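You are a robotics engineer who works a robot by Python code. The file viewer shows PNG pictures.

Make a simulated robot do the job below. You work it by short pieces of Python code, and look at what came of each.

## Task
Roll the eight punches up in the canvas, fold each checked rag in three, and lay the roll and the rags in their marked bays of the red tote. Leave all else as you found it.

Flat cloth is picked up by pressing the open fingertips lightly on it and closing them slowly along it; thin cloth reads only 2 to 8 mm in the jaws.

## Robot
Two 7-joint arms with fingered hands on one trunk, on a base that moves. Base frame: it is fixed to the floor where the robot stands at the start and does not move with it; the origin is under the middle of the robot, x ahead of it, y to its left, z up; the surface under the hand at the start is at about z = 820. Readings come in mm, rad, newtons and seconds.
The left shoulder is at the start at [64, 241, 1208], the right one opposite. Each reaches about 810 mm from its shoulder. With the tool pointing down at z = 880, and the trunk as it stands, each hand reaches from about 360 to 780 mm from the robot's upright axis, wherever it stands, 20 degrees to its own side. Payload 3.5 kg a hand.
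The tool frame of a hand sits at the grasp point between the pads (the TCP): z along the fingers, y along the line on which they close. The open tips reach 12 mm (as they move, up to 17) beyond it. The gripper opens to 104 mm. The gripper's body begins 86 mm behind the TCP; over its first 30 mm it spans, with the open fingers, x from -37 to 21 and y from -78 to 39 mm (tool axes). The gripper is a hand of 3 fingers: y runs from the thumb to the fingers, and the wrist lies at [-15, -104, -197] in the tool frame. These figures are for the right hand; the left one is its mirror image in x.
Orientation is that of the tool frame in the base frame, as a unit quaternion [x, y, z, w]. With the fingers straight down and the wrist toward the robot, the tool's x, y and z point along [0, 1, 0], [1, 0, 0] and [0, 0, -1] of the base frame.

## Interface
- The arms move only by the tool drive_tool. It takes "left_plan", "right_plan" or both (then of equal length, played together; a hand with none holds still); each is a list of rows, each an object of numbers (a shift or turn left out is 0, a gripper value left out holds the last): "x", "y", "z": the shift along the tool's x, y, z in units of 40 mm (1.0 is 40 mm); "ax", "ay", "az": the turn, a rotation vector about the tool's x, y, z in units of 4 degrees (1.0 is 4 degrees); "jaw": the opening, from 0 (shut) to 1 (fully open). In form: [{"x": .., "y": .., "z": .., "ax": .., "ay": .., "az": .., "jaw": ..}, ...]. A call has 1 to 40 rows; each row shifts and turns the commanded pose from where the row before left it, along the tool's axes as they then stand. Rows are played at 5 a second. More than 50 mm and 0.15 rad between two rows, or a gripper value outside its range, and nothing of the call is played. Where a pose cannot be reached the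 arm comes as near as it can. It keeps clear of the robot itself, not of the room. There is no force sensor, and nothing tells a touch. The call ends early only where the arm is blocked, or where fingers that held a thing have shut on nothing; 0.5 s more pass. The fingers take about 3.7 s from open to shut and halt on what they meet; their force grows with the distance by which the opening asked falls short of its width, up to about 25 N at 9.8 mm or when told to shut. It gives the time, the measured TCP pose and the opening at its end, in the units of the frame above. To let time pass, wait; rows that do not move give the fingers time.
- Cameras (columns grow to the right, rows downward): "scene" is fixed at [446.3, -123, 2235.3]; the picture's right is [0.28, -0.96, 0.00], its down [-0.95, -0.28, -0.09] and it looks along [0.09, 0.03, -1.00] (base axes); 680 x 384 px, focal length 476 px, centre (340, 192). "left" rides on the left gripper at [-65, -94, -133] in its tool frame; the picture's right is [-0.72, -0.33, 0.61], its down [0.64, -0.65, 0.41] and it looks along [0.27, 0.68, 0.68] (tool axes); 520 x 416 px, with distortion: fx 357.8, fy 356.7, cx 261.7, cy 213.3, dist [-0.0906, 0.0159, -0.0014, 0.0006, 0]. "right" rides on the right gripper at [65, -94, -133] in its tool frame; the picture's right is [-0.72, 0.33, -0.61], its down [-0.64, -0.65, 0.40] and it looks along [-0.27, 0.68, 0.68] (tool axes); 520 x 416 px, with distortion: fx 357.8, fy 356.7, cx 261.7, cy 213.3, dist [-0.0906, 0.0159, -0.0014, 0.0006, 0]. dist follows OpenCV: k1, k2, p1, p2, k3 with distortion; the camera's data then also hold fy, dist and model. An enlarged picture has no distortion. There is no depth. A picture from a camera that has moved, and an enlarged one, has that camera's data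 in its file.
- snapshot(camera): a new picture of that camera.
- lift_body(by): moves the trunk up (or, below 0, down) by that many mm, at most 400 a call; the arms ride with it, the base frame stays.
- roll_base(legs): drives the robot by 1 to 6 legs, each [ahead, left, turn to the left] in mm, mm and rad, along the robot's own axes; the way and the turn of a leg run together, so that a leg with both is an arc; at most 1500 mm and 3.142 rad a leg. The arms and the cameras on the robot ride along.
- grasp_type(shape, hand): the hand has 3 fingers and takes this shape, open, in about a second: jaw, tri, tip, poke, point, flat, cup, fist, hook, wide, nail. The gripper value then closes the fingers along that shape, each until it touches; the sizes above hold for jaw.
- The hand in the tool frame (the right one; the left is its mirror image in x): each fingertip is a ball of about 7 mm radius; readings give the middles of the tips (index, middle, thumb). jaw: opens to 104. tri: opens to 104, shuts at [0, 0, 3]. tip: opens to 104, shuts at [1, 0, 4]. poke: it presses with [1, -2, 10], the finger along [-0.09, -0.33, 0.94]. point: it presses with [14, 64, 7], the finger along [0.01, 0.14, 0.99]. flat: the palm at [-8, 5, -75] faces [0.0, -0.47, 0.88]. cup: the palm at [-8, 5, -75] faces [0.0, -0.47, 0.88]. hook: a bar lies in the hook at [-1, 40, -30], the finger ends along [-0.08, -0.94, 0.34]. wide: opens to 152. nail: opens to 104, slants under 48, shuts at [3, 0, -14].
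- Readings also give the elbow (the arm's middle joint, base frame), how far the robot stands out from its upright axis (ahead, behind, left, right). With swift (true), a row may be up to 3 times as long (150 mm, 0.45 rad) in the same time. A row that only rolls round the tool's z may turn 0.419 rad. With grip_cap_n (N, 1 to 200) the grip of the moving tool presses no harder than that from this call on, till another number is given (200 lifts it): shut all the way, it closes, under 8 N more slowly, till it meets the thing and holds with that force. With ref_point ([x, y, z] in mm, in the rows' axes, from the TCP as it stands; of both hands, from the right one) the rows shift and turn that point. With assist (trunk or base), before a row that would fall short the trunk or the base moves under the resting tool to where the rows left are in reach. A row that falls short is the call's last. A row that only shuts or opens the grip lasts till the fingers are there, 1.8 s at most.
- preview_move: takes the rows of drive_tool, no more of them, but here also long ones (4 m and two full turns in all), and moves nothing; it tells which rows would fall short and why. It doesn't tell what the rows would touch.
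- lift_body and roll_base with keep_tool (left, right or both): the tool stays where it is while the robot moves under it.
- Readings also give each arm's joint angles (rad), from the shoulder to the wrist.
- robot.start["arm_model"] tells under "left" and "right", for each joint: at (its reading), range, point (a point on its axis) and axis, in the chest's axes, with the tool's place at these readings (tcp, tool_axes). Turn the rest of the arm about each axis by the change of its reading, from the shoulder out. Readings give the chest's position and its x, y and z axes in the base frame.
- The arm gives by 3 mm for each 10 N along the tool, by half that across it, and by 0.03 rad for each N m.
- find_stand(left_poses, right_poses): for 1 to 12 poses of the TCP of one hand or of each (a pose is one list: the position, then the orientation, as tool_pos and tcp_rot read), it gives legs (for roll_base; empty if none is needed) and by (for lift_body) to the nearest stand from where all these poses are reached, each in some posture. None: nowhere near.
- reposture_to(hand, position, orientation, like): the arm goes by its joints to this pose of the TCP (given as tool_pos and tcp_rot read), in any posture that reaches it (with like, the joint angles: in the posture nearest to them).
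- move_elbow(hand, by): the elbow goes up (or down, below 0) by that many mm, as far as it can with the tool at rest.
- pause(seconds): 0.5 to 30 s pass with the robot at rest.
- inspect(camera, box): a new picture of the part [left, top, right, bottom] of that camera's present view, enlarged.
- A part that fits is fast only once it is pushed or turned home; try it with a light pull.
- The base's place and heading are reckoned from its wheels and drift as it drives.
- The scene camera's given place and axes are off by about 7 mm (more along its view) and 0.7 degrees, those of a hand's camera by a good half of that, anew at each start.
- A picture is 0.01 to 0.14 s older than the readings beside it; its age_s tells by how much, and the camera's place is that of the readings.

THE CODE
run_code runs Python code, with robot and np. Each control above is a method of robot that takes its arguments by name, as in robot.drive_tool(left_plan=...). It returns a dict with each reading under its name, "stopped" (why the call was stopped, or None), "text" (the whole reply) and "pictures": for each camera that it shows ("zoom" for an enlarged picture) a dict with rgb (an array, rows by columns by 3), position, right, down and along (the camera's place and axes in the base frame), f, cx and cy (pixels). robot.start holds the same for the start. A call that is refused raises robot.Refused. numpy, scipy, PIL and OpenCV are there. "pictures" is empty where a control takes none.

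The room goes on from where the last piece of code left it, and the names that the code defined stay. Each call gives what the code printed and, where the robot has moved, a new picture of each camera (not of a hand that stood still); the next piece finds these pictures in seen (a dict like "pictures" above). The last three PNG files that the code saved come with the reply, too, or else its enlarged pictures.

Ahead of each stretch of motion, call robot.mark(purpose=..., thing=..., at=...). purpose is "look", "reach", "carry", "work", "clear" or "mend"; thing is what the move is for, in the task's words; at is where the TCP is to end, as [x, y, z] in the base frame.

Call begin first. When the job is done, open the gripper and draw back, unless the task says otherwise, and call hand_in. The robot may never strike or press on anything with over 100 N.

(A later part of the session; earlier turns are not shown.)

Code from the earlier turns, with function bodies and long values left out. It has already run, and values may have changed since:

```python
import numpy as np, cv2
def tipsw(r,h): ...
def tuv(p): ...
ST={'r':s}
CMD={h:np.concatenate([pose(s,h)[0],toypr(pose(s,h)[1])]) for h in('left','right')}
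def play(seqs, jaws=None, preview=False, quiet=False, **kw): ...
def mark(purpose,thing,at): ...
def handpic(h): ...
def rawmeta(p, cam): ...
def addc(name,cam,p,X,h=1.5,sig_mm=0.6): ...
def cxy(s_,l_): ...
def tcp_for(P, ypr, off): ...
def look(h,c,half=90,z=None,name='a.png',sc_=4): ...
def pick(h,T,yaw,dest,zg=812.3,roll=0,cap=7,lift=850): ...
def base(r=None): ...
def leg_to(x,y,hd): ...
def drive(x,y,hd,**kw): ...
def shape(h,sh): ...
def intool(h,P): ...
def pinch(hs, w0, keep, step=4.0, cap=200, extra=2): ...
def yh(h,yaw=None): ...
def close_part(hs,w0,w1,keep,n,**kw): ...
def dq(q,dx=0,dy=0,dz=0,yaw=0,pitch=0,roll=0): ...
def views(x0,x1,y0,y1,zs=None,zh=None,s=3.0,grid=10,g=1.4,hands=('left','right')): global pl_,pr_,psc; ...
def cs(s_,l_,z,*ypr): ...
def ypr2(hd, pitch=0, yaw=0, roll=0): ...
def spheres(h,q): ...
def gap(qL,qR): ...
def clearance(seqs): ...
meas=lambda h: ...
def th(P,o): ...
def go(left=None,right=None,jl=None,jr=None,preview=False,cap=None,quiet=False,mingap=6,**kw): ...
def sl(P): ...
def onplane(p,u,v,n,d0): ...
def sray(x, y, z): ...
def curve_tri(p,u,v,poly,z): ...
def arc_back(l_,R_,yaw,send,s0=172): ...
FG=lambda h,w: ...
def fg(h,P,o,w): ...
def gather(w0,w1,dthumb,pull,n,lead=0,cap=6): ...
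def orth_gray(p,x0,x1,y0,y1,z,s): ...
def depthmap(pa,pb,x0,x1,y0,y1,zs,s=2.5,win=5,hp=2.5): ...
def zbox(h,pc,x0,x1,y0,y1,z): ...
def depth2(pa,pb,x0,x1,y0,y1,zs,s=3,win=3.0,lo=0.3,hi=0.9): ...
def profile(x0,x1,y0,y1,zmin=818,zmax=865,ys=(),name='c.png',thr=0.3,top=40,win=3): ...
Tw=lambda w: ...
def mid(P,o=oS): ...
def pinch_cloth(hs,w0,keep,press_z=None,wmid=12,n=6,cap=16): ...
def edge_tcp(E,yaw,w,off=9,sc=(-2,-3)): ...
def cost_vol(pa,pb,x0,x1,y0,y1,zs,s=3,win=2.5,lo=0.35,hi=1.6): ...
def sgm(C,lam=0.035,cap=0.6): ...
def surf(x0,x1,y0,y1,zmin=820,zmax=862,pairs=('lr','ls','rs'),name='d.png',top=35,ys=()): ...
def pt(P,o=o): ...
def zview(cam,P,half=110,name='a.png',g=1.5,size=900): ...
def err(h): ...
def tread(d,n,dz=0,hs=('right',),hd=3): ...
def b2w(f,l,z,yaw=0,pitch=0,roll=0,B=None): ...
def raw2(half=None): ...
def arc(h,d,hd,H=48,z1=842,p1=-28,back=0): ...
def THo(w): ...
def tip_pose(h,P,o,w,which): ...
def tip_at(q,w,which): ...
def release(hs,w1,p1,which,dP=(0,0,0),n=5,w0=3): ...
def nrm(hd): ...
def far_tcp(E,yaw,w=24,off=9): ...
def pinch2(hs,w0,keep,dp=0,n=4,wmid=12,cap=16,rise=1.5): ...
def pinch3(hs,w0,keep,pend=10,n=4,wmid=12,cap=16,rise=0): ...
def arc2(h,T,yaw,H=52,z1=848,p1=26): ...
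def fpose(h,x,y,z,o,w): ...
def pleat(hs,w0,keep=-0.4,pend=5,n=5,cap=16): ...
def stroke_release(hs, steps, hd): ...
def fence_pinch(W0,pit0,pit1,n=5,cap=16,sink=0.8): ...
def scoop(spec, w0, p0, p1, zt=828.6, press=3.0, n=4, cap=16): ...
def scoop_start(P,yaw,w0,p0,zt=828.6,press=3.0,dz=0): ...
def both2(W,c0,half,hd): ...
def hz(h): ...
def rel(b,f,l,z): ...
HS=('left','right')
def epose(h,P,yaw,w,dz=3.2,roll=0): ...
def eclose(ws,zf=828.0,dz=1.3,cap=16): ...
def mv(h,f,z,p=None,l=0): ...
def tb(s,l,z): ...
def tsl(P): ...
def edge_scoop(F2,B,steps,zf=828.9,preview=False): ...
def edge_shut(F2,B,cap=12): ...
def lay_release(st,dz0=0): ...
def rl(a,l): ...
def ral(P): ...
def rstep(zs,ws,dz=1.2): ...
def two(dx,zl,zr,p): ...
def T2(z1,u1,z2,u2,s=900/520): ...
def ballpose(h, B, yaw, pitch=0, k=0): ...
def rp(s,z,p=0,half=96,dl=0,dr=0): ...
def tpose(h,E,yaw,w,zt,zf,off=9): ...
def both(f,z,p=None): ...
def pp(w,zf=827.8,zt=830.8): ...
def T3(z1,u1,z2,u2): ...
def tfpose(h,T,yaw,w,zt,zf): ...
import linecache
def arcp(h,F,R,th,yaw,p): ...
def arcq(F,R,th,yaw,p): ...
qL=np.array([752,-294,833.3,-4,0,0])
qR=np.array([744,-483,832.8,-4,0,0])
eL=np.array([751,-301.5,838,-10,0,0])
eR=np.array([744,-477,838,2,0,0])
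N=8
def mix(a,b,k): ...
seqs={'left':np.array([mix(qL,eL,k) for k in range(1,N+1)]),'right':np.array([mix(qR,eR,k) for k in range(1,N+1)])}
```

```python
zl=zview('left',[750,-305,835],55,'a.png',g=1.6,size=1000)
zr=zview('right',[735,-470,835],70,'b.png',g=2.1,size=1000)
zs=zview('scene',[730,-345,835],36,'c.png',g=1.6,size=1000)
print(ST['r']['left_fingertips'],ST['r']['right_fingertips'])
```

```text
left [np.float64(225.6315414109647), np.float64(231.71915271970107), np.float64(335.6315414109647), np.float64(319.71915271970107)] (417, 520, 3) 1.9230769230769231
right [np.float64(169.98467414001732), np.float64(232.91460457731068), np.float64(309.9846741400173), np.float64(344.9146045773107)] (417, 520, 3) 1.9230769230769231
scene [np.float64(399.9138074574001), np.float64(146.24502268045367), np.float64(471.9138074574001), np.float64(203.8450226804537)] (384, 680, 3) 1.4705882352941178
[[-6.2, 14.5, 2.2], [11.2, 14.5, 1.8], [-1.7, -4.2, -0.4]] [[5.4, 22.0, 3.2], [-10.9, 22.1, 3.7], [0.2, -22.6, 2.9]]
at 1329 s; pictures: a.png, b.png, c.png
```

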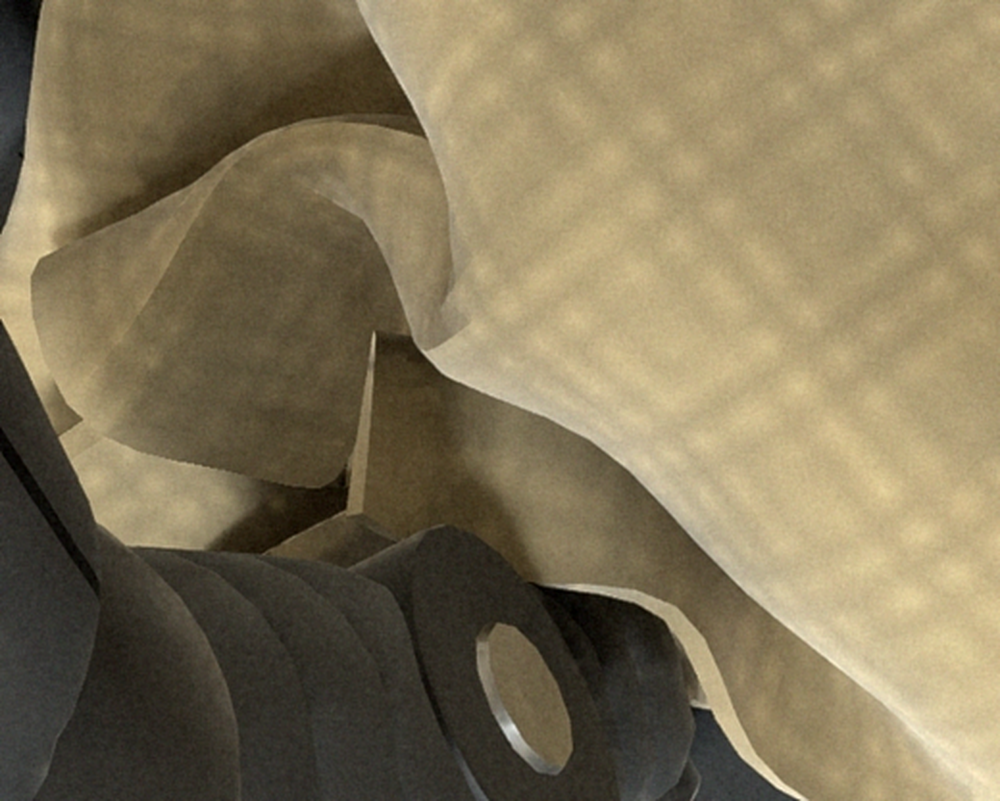

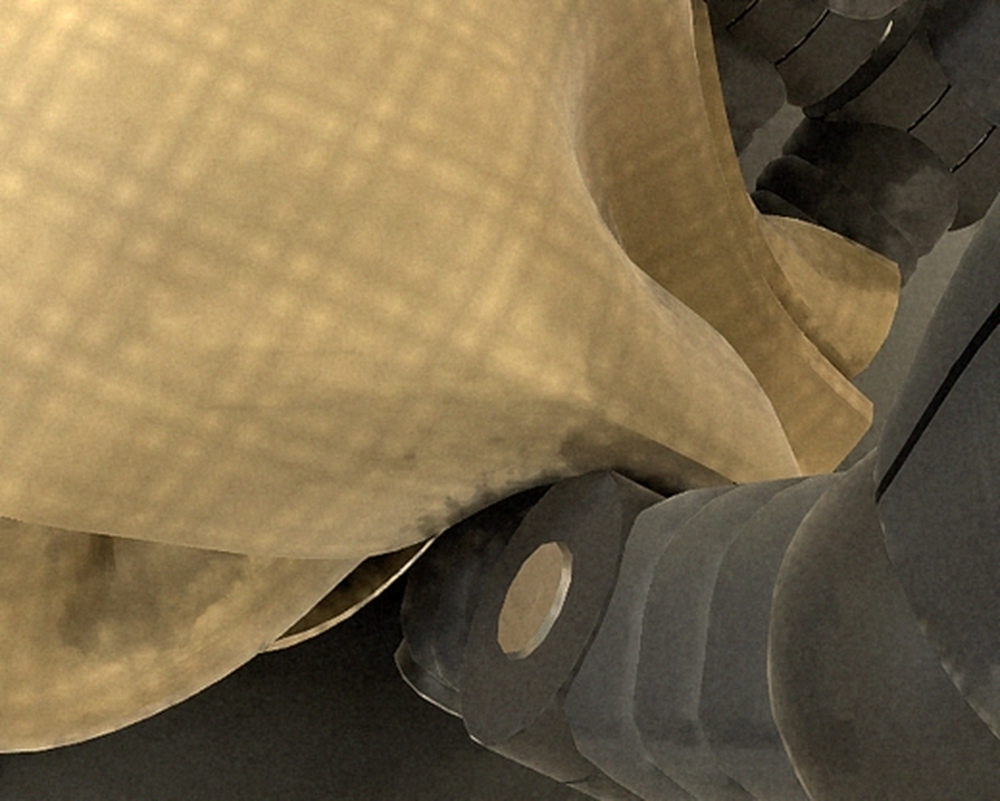

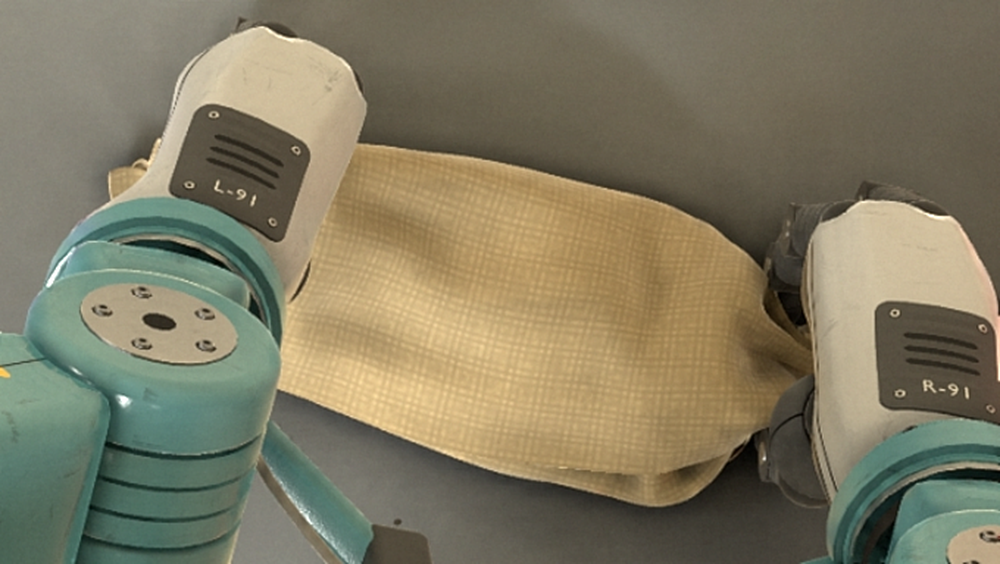

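```python
views(660,840,-530,-240,zs=838,zh=838,s=3.4)
```

```text
[ 648.8 -345.4  966.9] [ 644.6 -413.4  971.9]
at 1329 s; pictures: c.png, a.png, b.png
```

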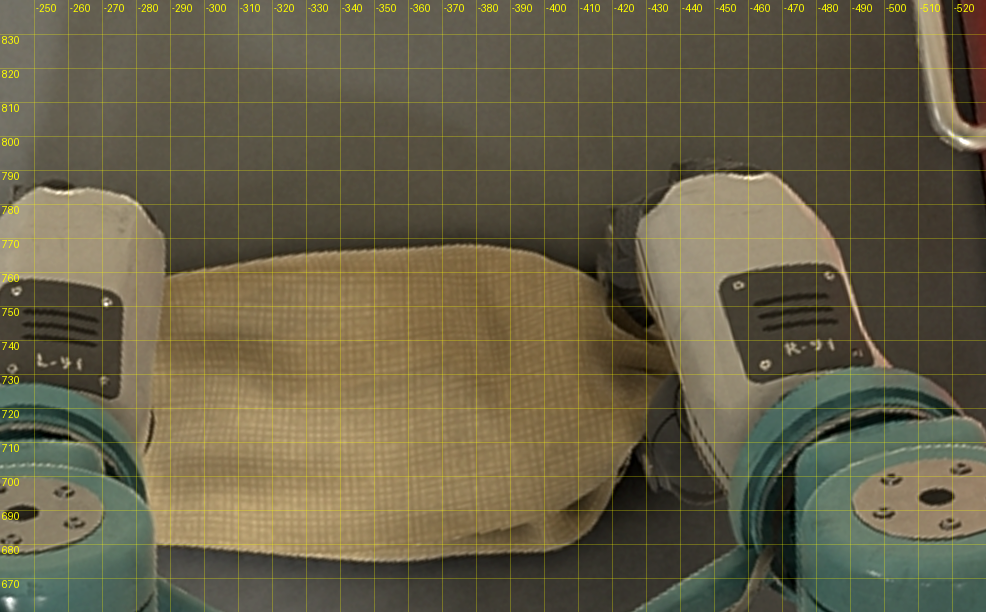

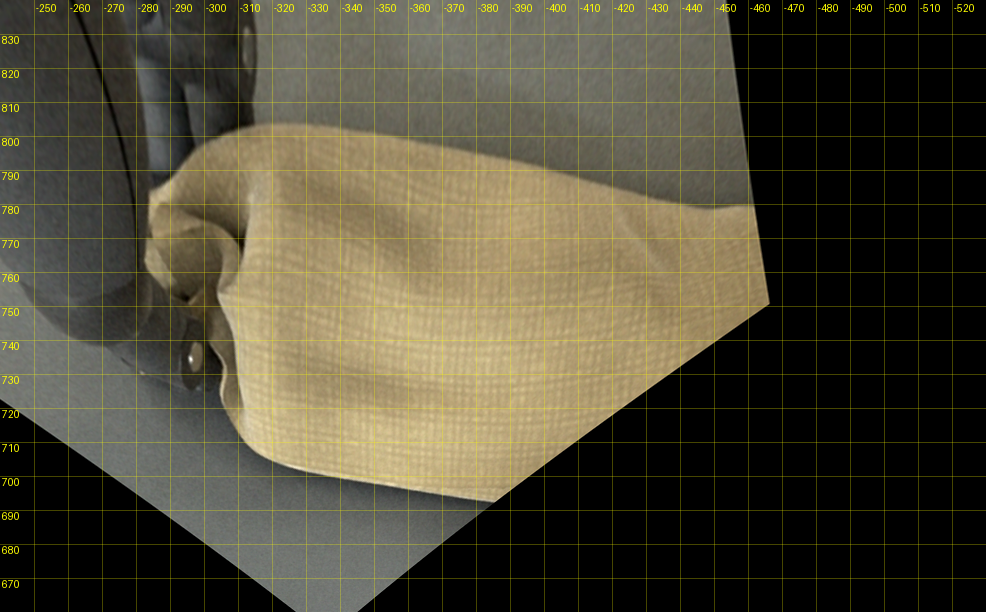

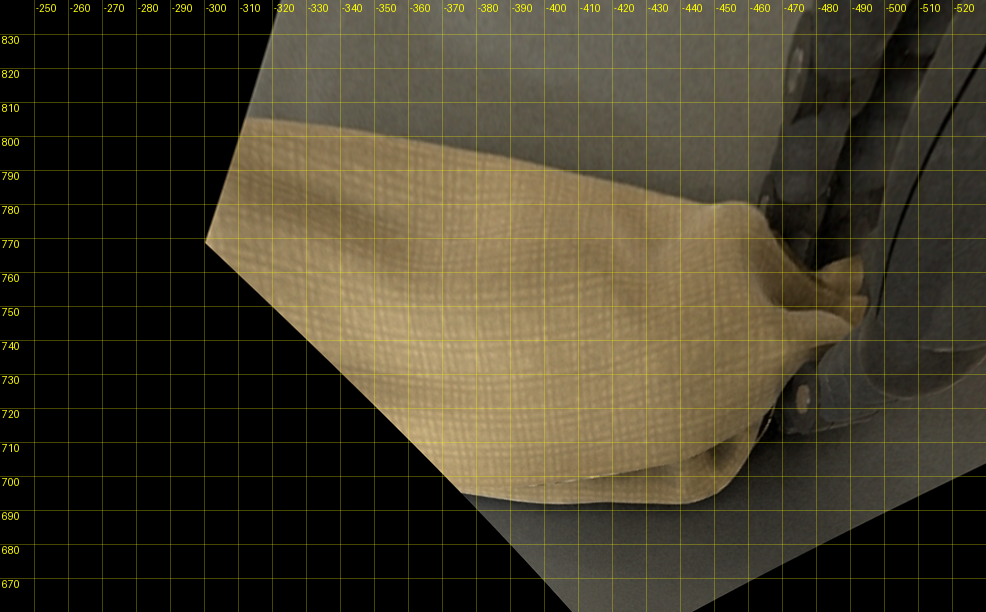

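```python
play({'left':np.array([dq(CMD['left'],0,0,0.5*k) for k in(0,1,1,2,2,2)]),'right':np.array([dq(CMD['right'],0,0,0.3*k) for k in(0,1,2,3,3,3)])},{h:{0:0} for h in HS},grip_cap_n=25)
for h in HS: print(ST['r'][h+'_fingertips'])
mark('carry','punch roll',(744,-477,862))
go(left=[dq(CMD['left'],0,0,24)],right=[dq(CMD['right'],0,0,24)],v=5,v0=3,v1=3,cap=25)
for h in HS: print(ST['r'][h+'_fingertips'])
raw2(150)
zs=zview('scene',[730,-345,835],36,'c.png',g=1.6,size=1000)
```

```text
L t 1331.2 pos [ 751.7 -299.2  835.3] ypr [-9.9  0.  -0.2] err [ 0.7  2.3 -1.4] w 8.4 el [520.0, -60.0, 1169.0] q [1.6, 0.47, -2.03, 1.62, 0.7, -0.81, 1.4]
R t 1331.2 pos [ 744.4 -478.2  836.1] ypr [ 1.8 -0.1 -0.1] err [ 0.4 -1.2 -0.2] w 6.6 el [579.0, -750.0, 1133.0] q [1.46, 0.42, -1.85, 1.69, 0.61, -1.21, 1.65]
[[-6.9, 11.9, 2.7], [9.7, 10.1, 3.2], [-1.1, -4.3, 1.5]]
[[10.2, 9.2, 3.3], [-10.5, 6.5, 2.5], [2.3, -2.5, 0.8]]
L t 1332.8 pos [ 751.  -299.6  858.9] ypr [-10.   -0.1  -0.1] err [ 0.   1.9 -1.8] w 8.0 el [519.0, -54.0, 1182.0] q [1.65, 0.49, -2.01, 1.68, 0.76, -0.84, 1.37]
R t 1332.8 pos [ 744.3 -477.8  859.4] ypr [ 1.9 -0.1 -0.1] err [ 0.3 -0.8 -0.9] w 0.4 el [582.0, -754.0, 1148.0] q [1.51, 0.44, -1.84, 1.74, 0.66, -1.24, 1.64]
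[[-6.9, 11.9, 2.7], [9.5, 9.2, 2.8], [-2.2, -4.7, 1.4]]
[[7.7, 11.5, 4.5], [-10.7, 2.5, 1.4], [4.6, -2.8, 0.9]]
left [np.float64(122.0714273406362), np.float64(163.46627767490304), np.float64(422.0714273406362), np.float64(403.46627767490304)] (417, 520, 3) 1.3461538461538463
right [np.float64(108.16835861909499), np.float64(164.13006152913778), np.float64(408.168358619095), np.float64(404.1300615291378)] (417, 520, 3) 1.3461538461538463
scene [np.float64(399.9138074574001), np.float64(146.24502268045367), np.float64(471.9138074574001), np.float64(203.8450226804537)] (384, 680, 3) 1.4705882352941178
at 1333 s; pictures: scene, right, left, a.png, b.png, c.png
```

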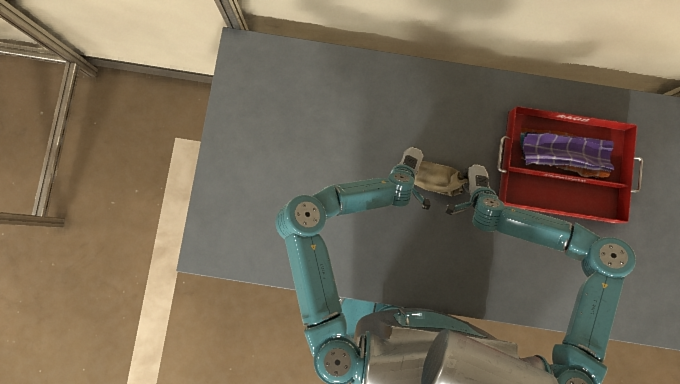

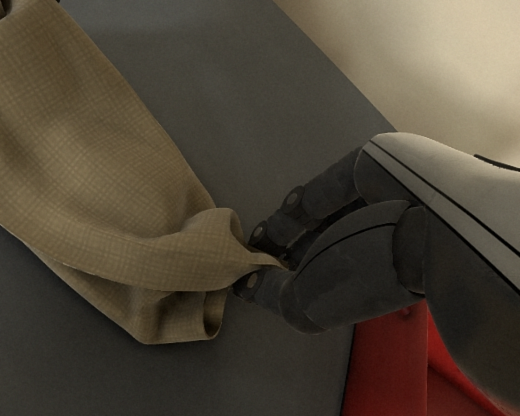

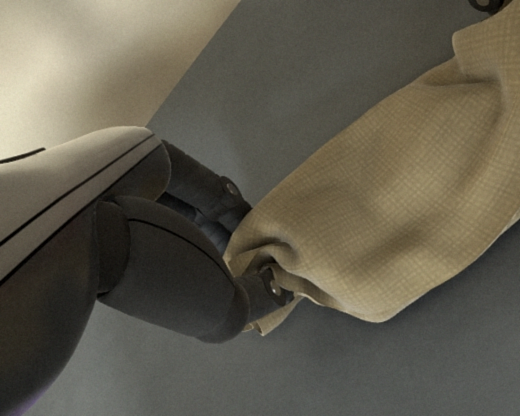

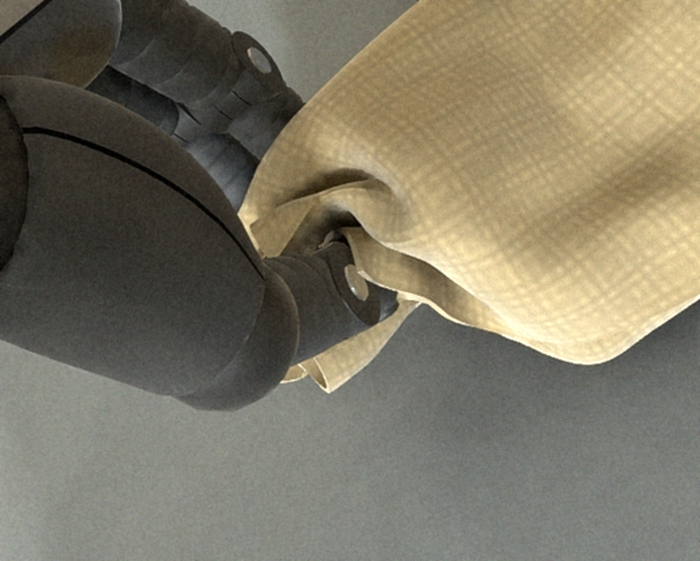

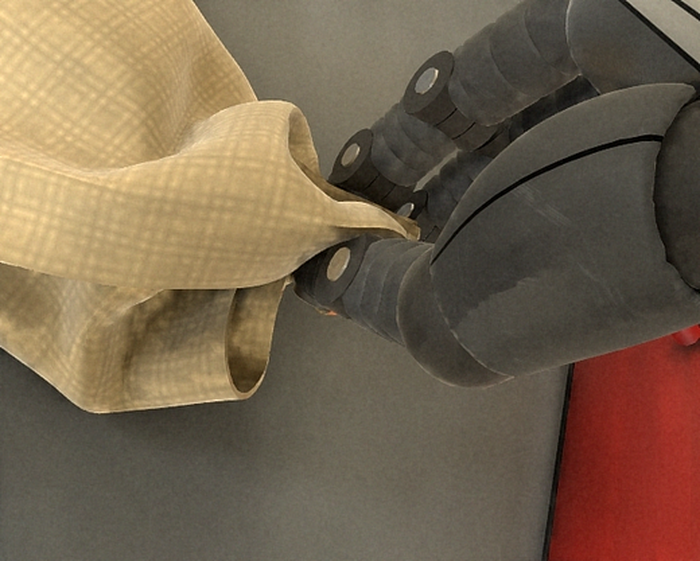

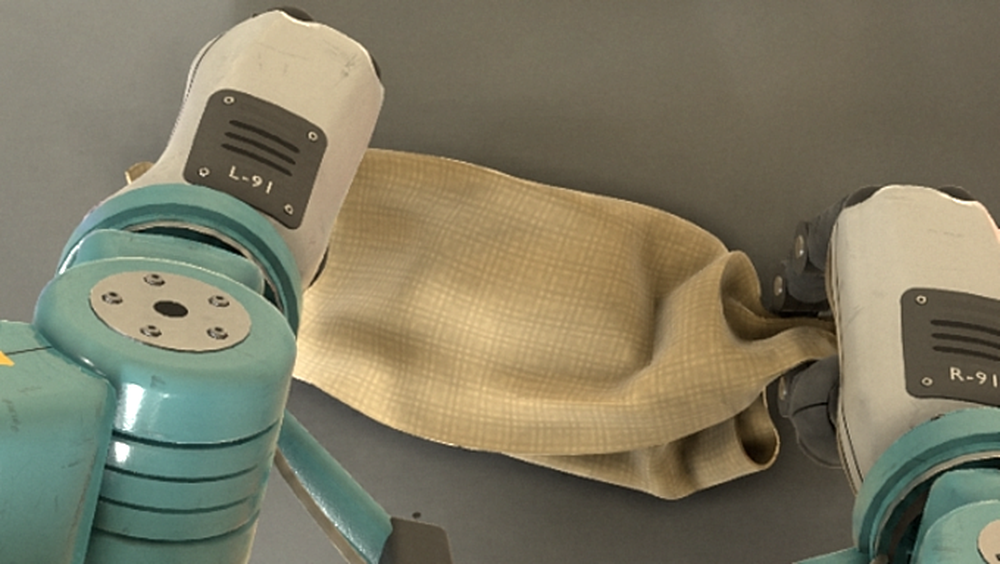

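```python
mark('mend','punch roll, right end',(740,-481,842))
go(left=[dq(CMD['left'],0,0,-21)],right=[(739,-482,843,1,0,0)],v=5,v0=3,v1=3,cap=25,quiet=True)
play({'right':np.array([dq(CMD['right'],0,-1*k,1*k) for k in(1,2,3,4)])},{'right':{0:12,1:22,2:32,3:40}},quiet=True)
go(right=[dq(CMD['right'],0,0,28)],v=10,v1=4)
print(ST['r']['left_fingertips'])
views(660,840,-530,-240,zs=835,zh=832,s=3.4,hands=('right',))
zr=zview('right',[740,-470,832],85,'a.png',g=2.1,size=1000)
```

```text
R t 1337.0 pos [ 739.4 -486.6  874.8] ypr [ 0.9 -0.1 -0.1] err [ 0.4 -0.6 -0.2] w 39.0 el [581.0, -764.0, 1157.0] q [1.54, 0.47, -1.83, 1.8, 0.68, -1.27, 1.66]
[[-6.9, 11.9, 2.7], [10.3, 8.7, 2.6], [-2.2, -4.7, 1.4]]
[ 648.8 -345.6  971.2] [ 641.1 -420.5 1012. ]
right [np.float64(108.06679564283479), np.float64(218.87192153303874), np.float64(278.0667956428348), np.float64(354.87192153303874)] (417, 520, 3) 1.9230769230769231
at 1337 s; pictures: scene, right, left, c.png, b.png, a.png
```

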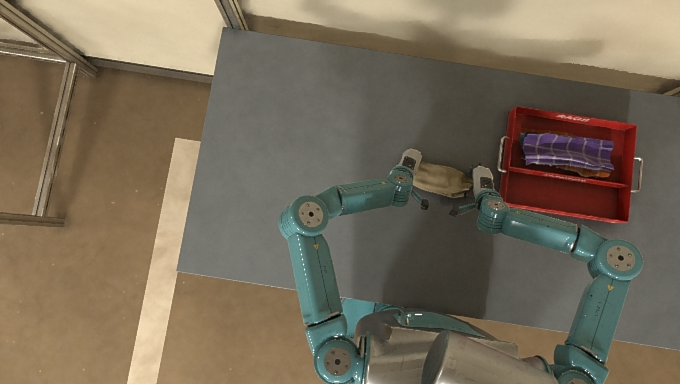

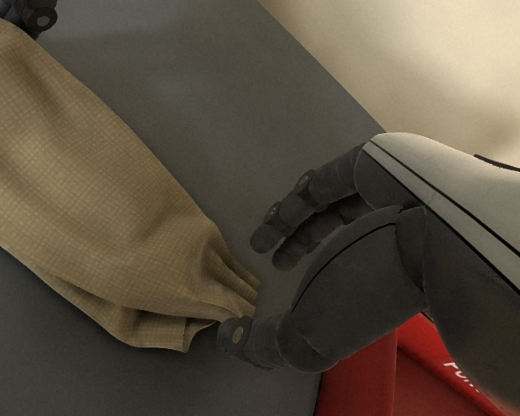

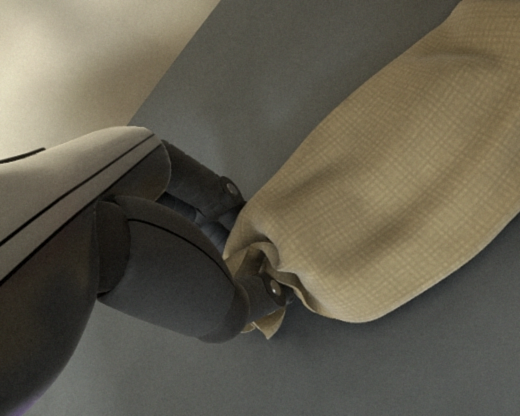

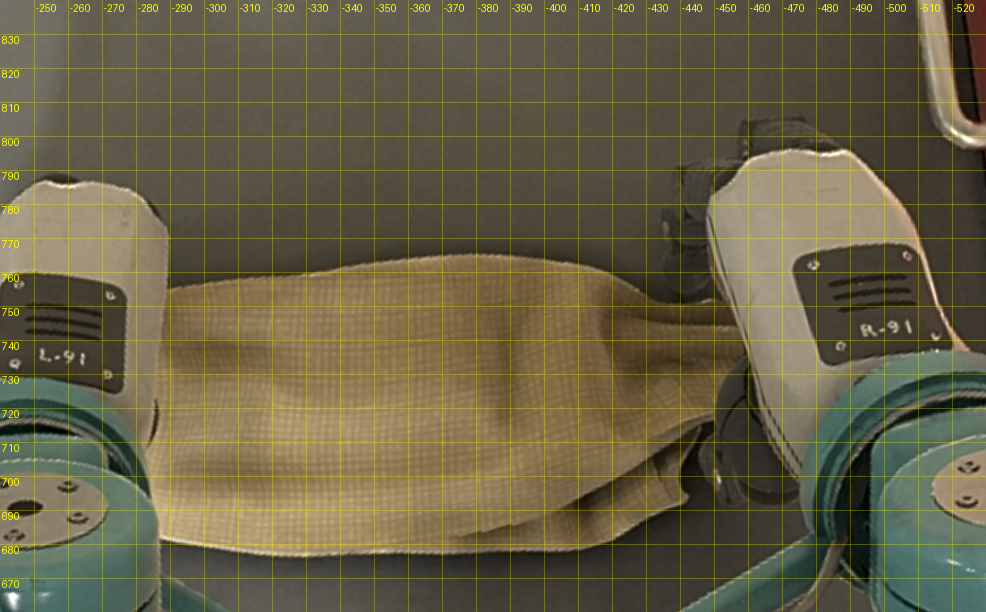

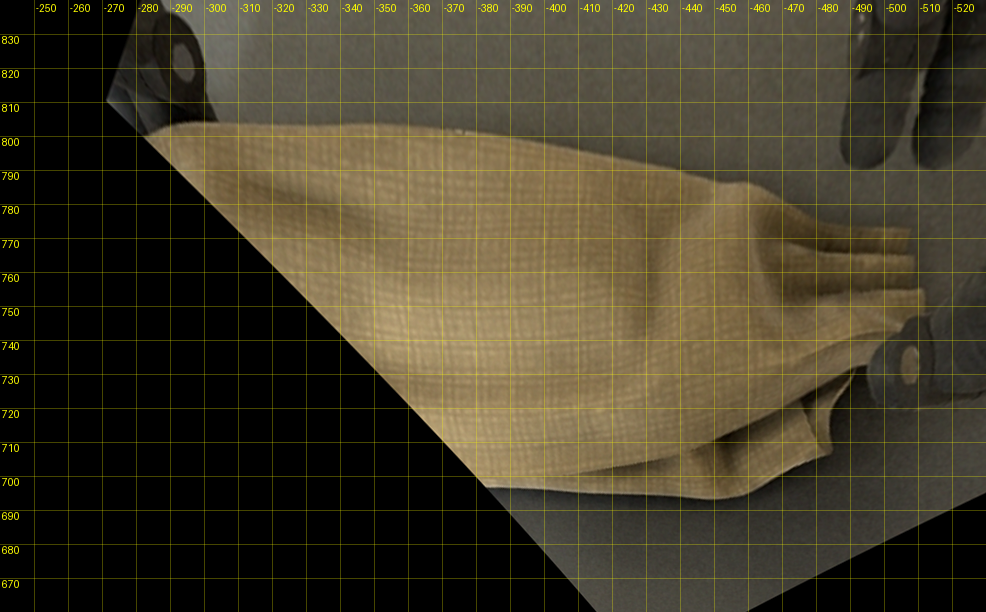

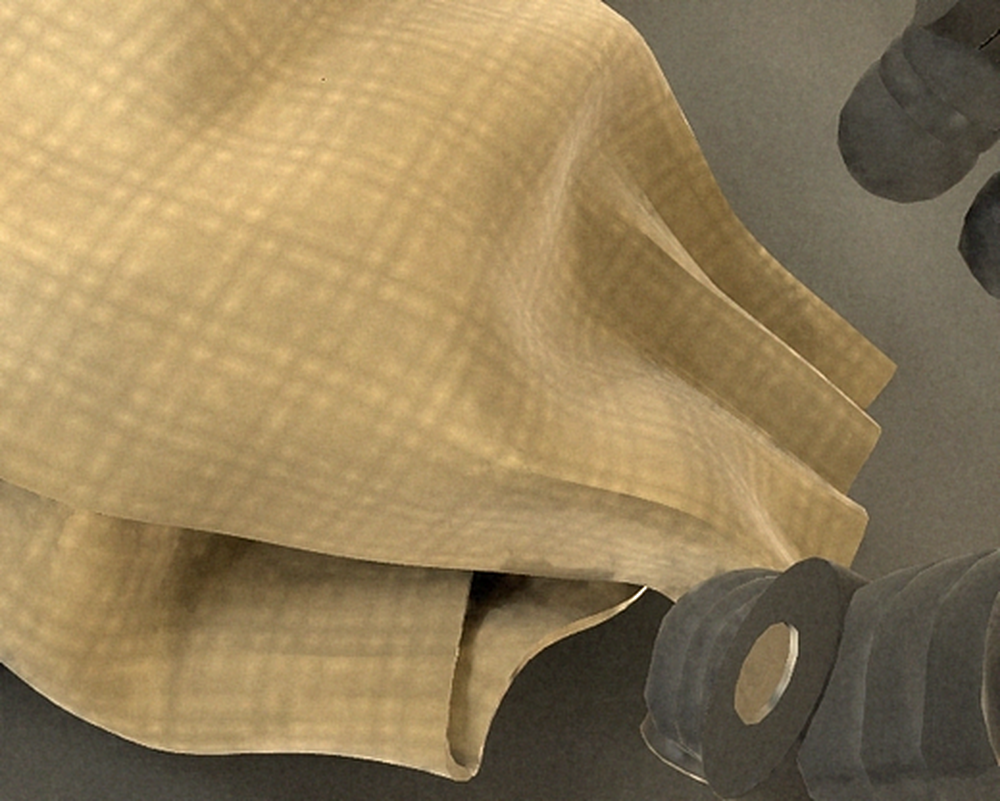

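```python
qR=tfpose('right',(709,-471.5),-7,34,829.2,831.5)
print(np.round(qR,1),gap(CMD['left'],qR))
mark('mend','punch roll, right end',qR[:3])
go(right=[dq(qR,0,-3,22),qR],jr=34,v=7,v1=2.5,blend=8,quiet=True)
print(np.round(tipsw(ST['r'],'right'),1).tolist(),np.round(err('right'),1),ST['r']['right_gripper_width'])
zr=zview('right',[735,-470,832],75,'a.png',g=2.1,size=1000)
```

```text
[ 732.6 -474.4  833.5   -7.     4.2    0. ] (np.float64(8.8), (np.int64(0), np.int64(0)))
[[756.9, -472.0, 833.2], [755.9, -488.6, 834.2], [708.1, -471.1, 831.1]] [ 0.4 -0.2  2.1] 34.2
right [np.float64(172.44518807279096), np.float64(218.87970911641156), np.float64(322.445188072791), np.float64(338.87970911641156)] (417, 520, 3) 1.9230769230769231
at 1339 s; pictures: scene, right, a.png
```

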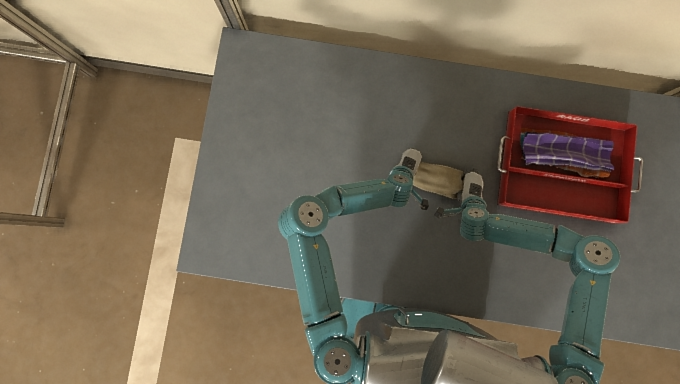

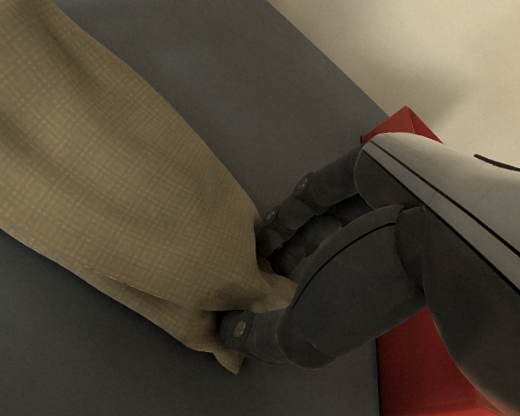

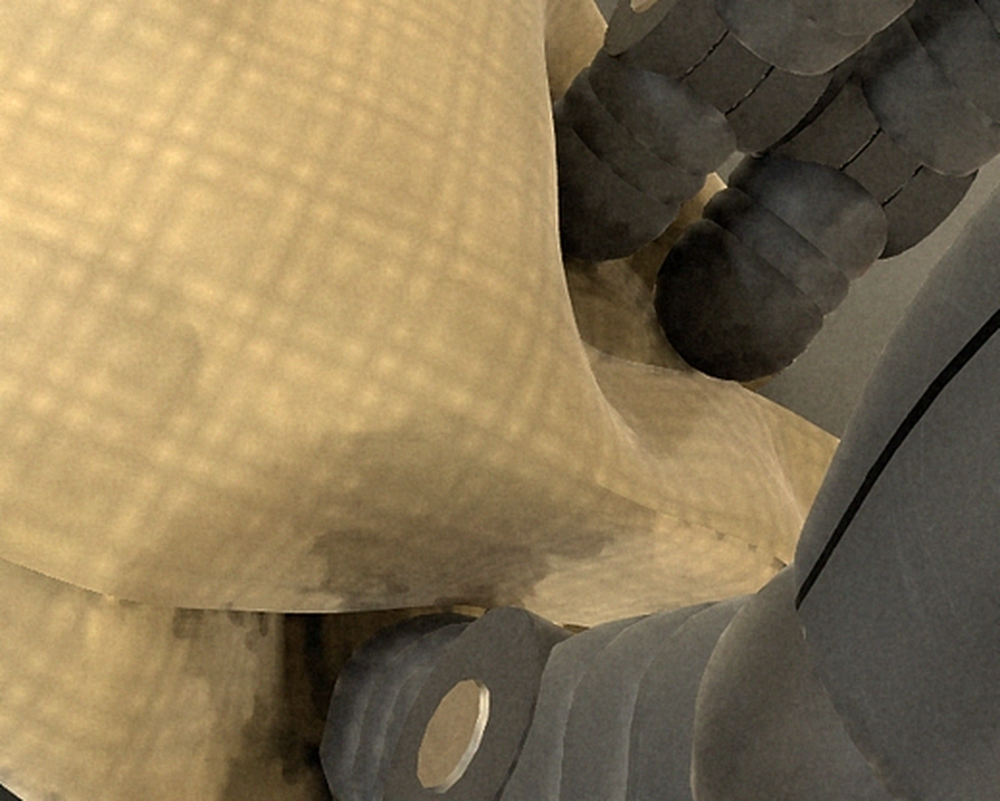

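```python
pleat(['right'],34,keep=-0.1,pend=3,n=7,cap=25)
print(ST['r']['right_fingertips'])
zr=zview('right',[735,-470,832],75,'a.png',g=2.1,size=1000)
```

```text
mid [832.2 831.  833.4] [ 0.2 -0.   0.1]
R t 1342.7 pos [ 731.3 -474.3  833.7] ypr [-7.1  7.1  0.2] err [-0.2 -0.   0.2] w 6.2 el [580.0, -733.0, 1121.0] q [1.43, 0.36, -1.89, 1.76, 0.45, -1.42, 1.92]
[[1.2, 9.6, 3.1], [-11.2, 6.6, 1.9], [-0.1, -4.4, 1.4]]
right [np.float64(175.68600060624476), np.float64(215.31595944396594), np.float64(325.68600060624476), np.float64(335.31595944396594)] (417, 520, 3) 1.9230769230769231
at 1343 s; pictures: scene, right, a.png
```

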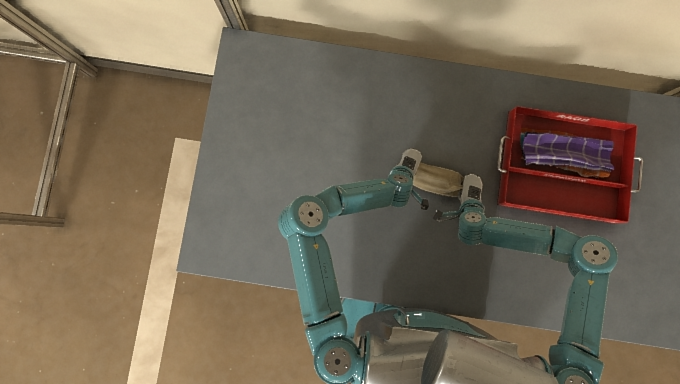

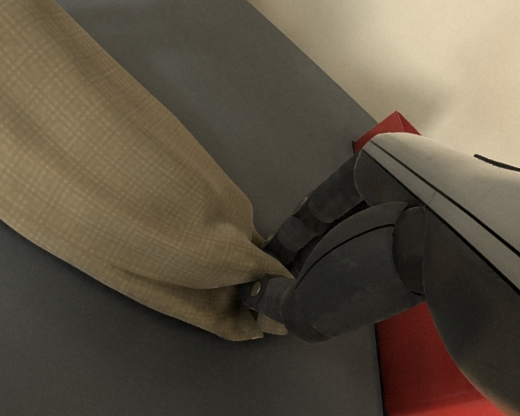

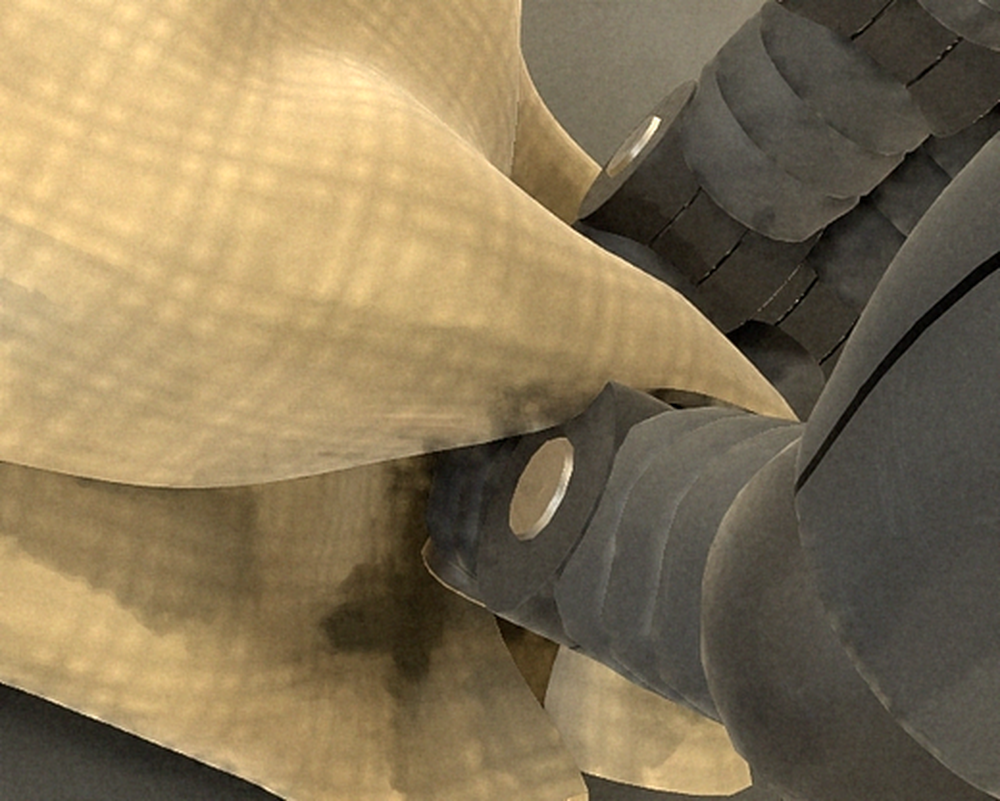

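```python
mark('carry','punch roll',(733,-474,858))
go(left=[dq(CMD['left'],0,0,17)],right=[dq(CMD['right'],1,0,24)],v=4,v0=3,v1=3,cap=25)
for h in HS: print(ST['r'][h+'_fingertips'])
raw2(150)
zs=zview('scene',[730,-345,835],36,'c.png',g=1.6,size=1000)
```

```text
L t 1344.6 pos [ 751.2 -300.1  854.5] ypr [-10.   -0.1  -0.1] err [ 0.2  1.4 -2.1] w 8.0 el [520.0, -56.0, 1180.0] q [1.65, 0.48, -2.02, 1.67, 0.75, -0.83, 1.38]
R t 1344.6 pos [ 733.  -474.2  856.8] ypr [-7.1  7.   0.1] err [ 0.5  0.1 -0.7] w 3.2 el [582.0, -737.0, 1132.0] q [1.46, 0.38, -1.86, 1.8, 0.49, -1.45, 1.89]
[[-6.9, 11.9, 2.7], [10.3, 8.7, 2.6], [-2.2, -4.7, 1.4]]
[[7.4, 9.1, 3.9], [-10.6, 4.1, 0.6], [3.7, -4.1, 1.5]]
left [np.float64(122.20928488406815), np.float64(163.39881645597313), np.float64(422.20928488406815), np.float64(403.39881645597313)] (417, 520, 3) 1.3461538461538463
right [np.float64(107.87690161647134), np.float64(163.8790137880398), np.float64(407.87690161647134), np.float64(403.8790137880398)] (417, 520, 3) 1.3461538461538463
scene [np.float64(399.9138074574001), np.float64(146.24502268045367), np.float64(471.9138074574001), np.float64(203.8450226804537)] (384, 680, 3) 1.4705882352941178
at 1345 s; pictures: scene, right, left, a.png, b.png, c.png
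```

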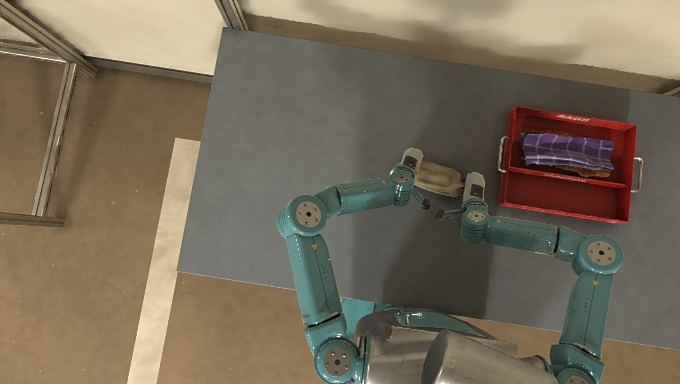

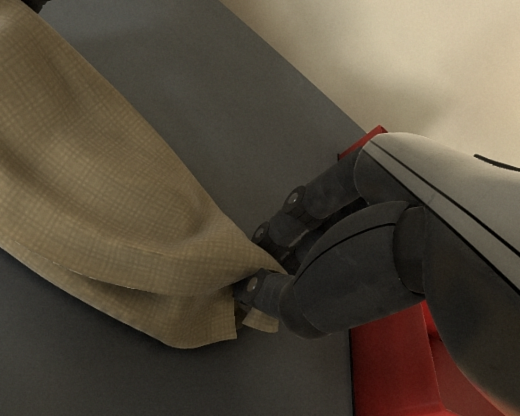

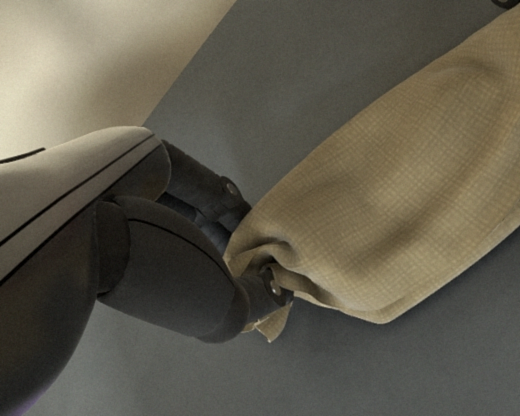

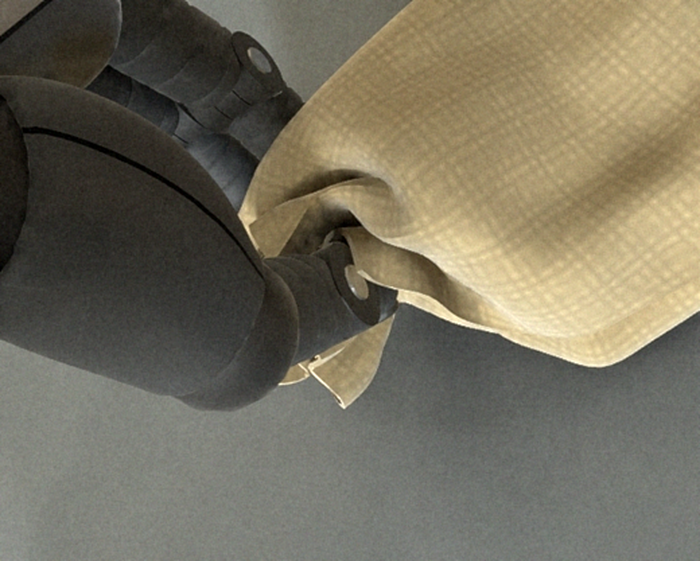

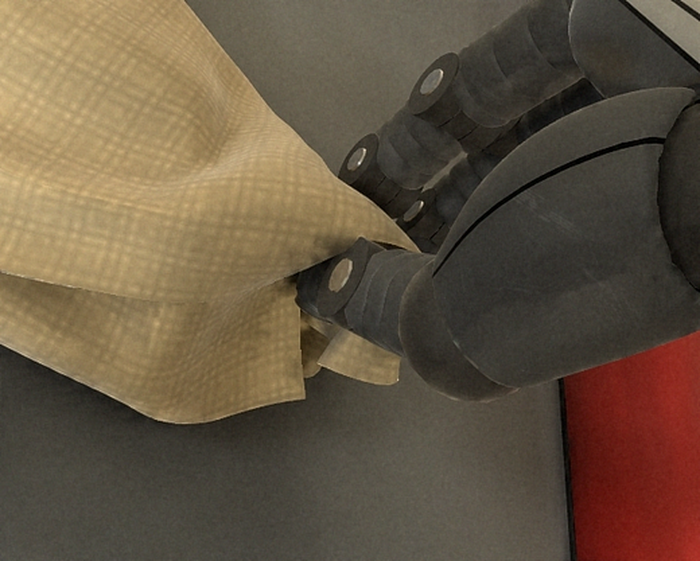

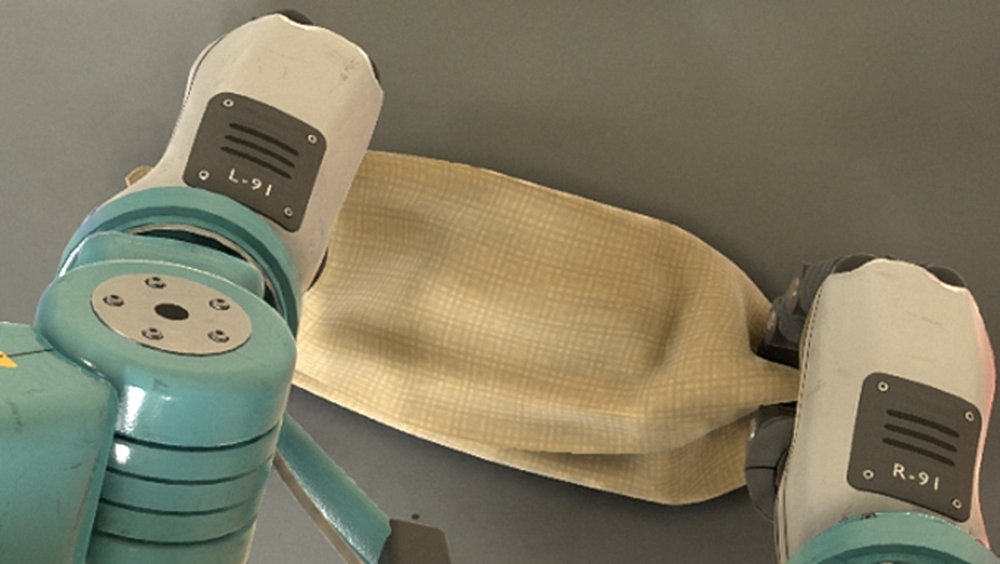

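```python
mark('carry','punch roll',(734,-473,880))
go(left=[dq(CMD['left'],0,0,14)],right=[dq(CMD['right'],1,1,22)],v=4,v0=3,v1=3,cap=25)
for h in HS: print(ST['r'][h+'_fingertips'])
raw2(170)
zs=zview('scene',[730,-345,835],36,'c.png',g=1.6,size=1000)
```

```text
L t 1346.3 pos [ 751.6 -299.9  867.4] ypr [-10.   -0.1  -0.1] err [ 0.6  1.6 -3.2] w 6.8 el [519.0, -53.0, 1188.0] q [1.67, 0.5, -2.02, 1.69, 0.78, -0.85, 1.37]
R t 1346.3 pos [ 734.  -473.5  878.3] ypr [-7.1  7.   0.1] err [ 0.5 -0.2 -1.2] w 2.8 el [585.0, -740.0, 1146.0] q [1.51, 0.39, -1.84, 1.84, 0.54, -1.47, 1.87]
[[-5.1, 11.8, 2.8], [10.3, 8.7, 2.6], [-1.3, -4.8, 1.4]]
[[7.4, 9.1, 3.9], [-10.6, 4.1, 0.6], [3.7, -4.1, 1.5]]
left [np.float64(101.70014717538265), np.float64(147.31966097761256), np.float64(441.70014717538265), 416] (417, 520, 3) 1.3461538461538463
right [np.float64(88.46352184420749), np.float64(148.83003386244468), np.float64(428.4635218442075), 416] (417, 520, 3) 1.3461538461538463
scene [np.float64(399.9138074574001), np.float64(146.24502268045367), np.float64(471.9138074574001), np.float64(203.8450226804537)] (384, 680, 3) 1.4705882352941178
at 1347 s; pictures: scene, right, left, a.png, b.png, c.png
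```

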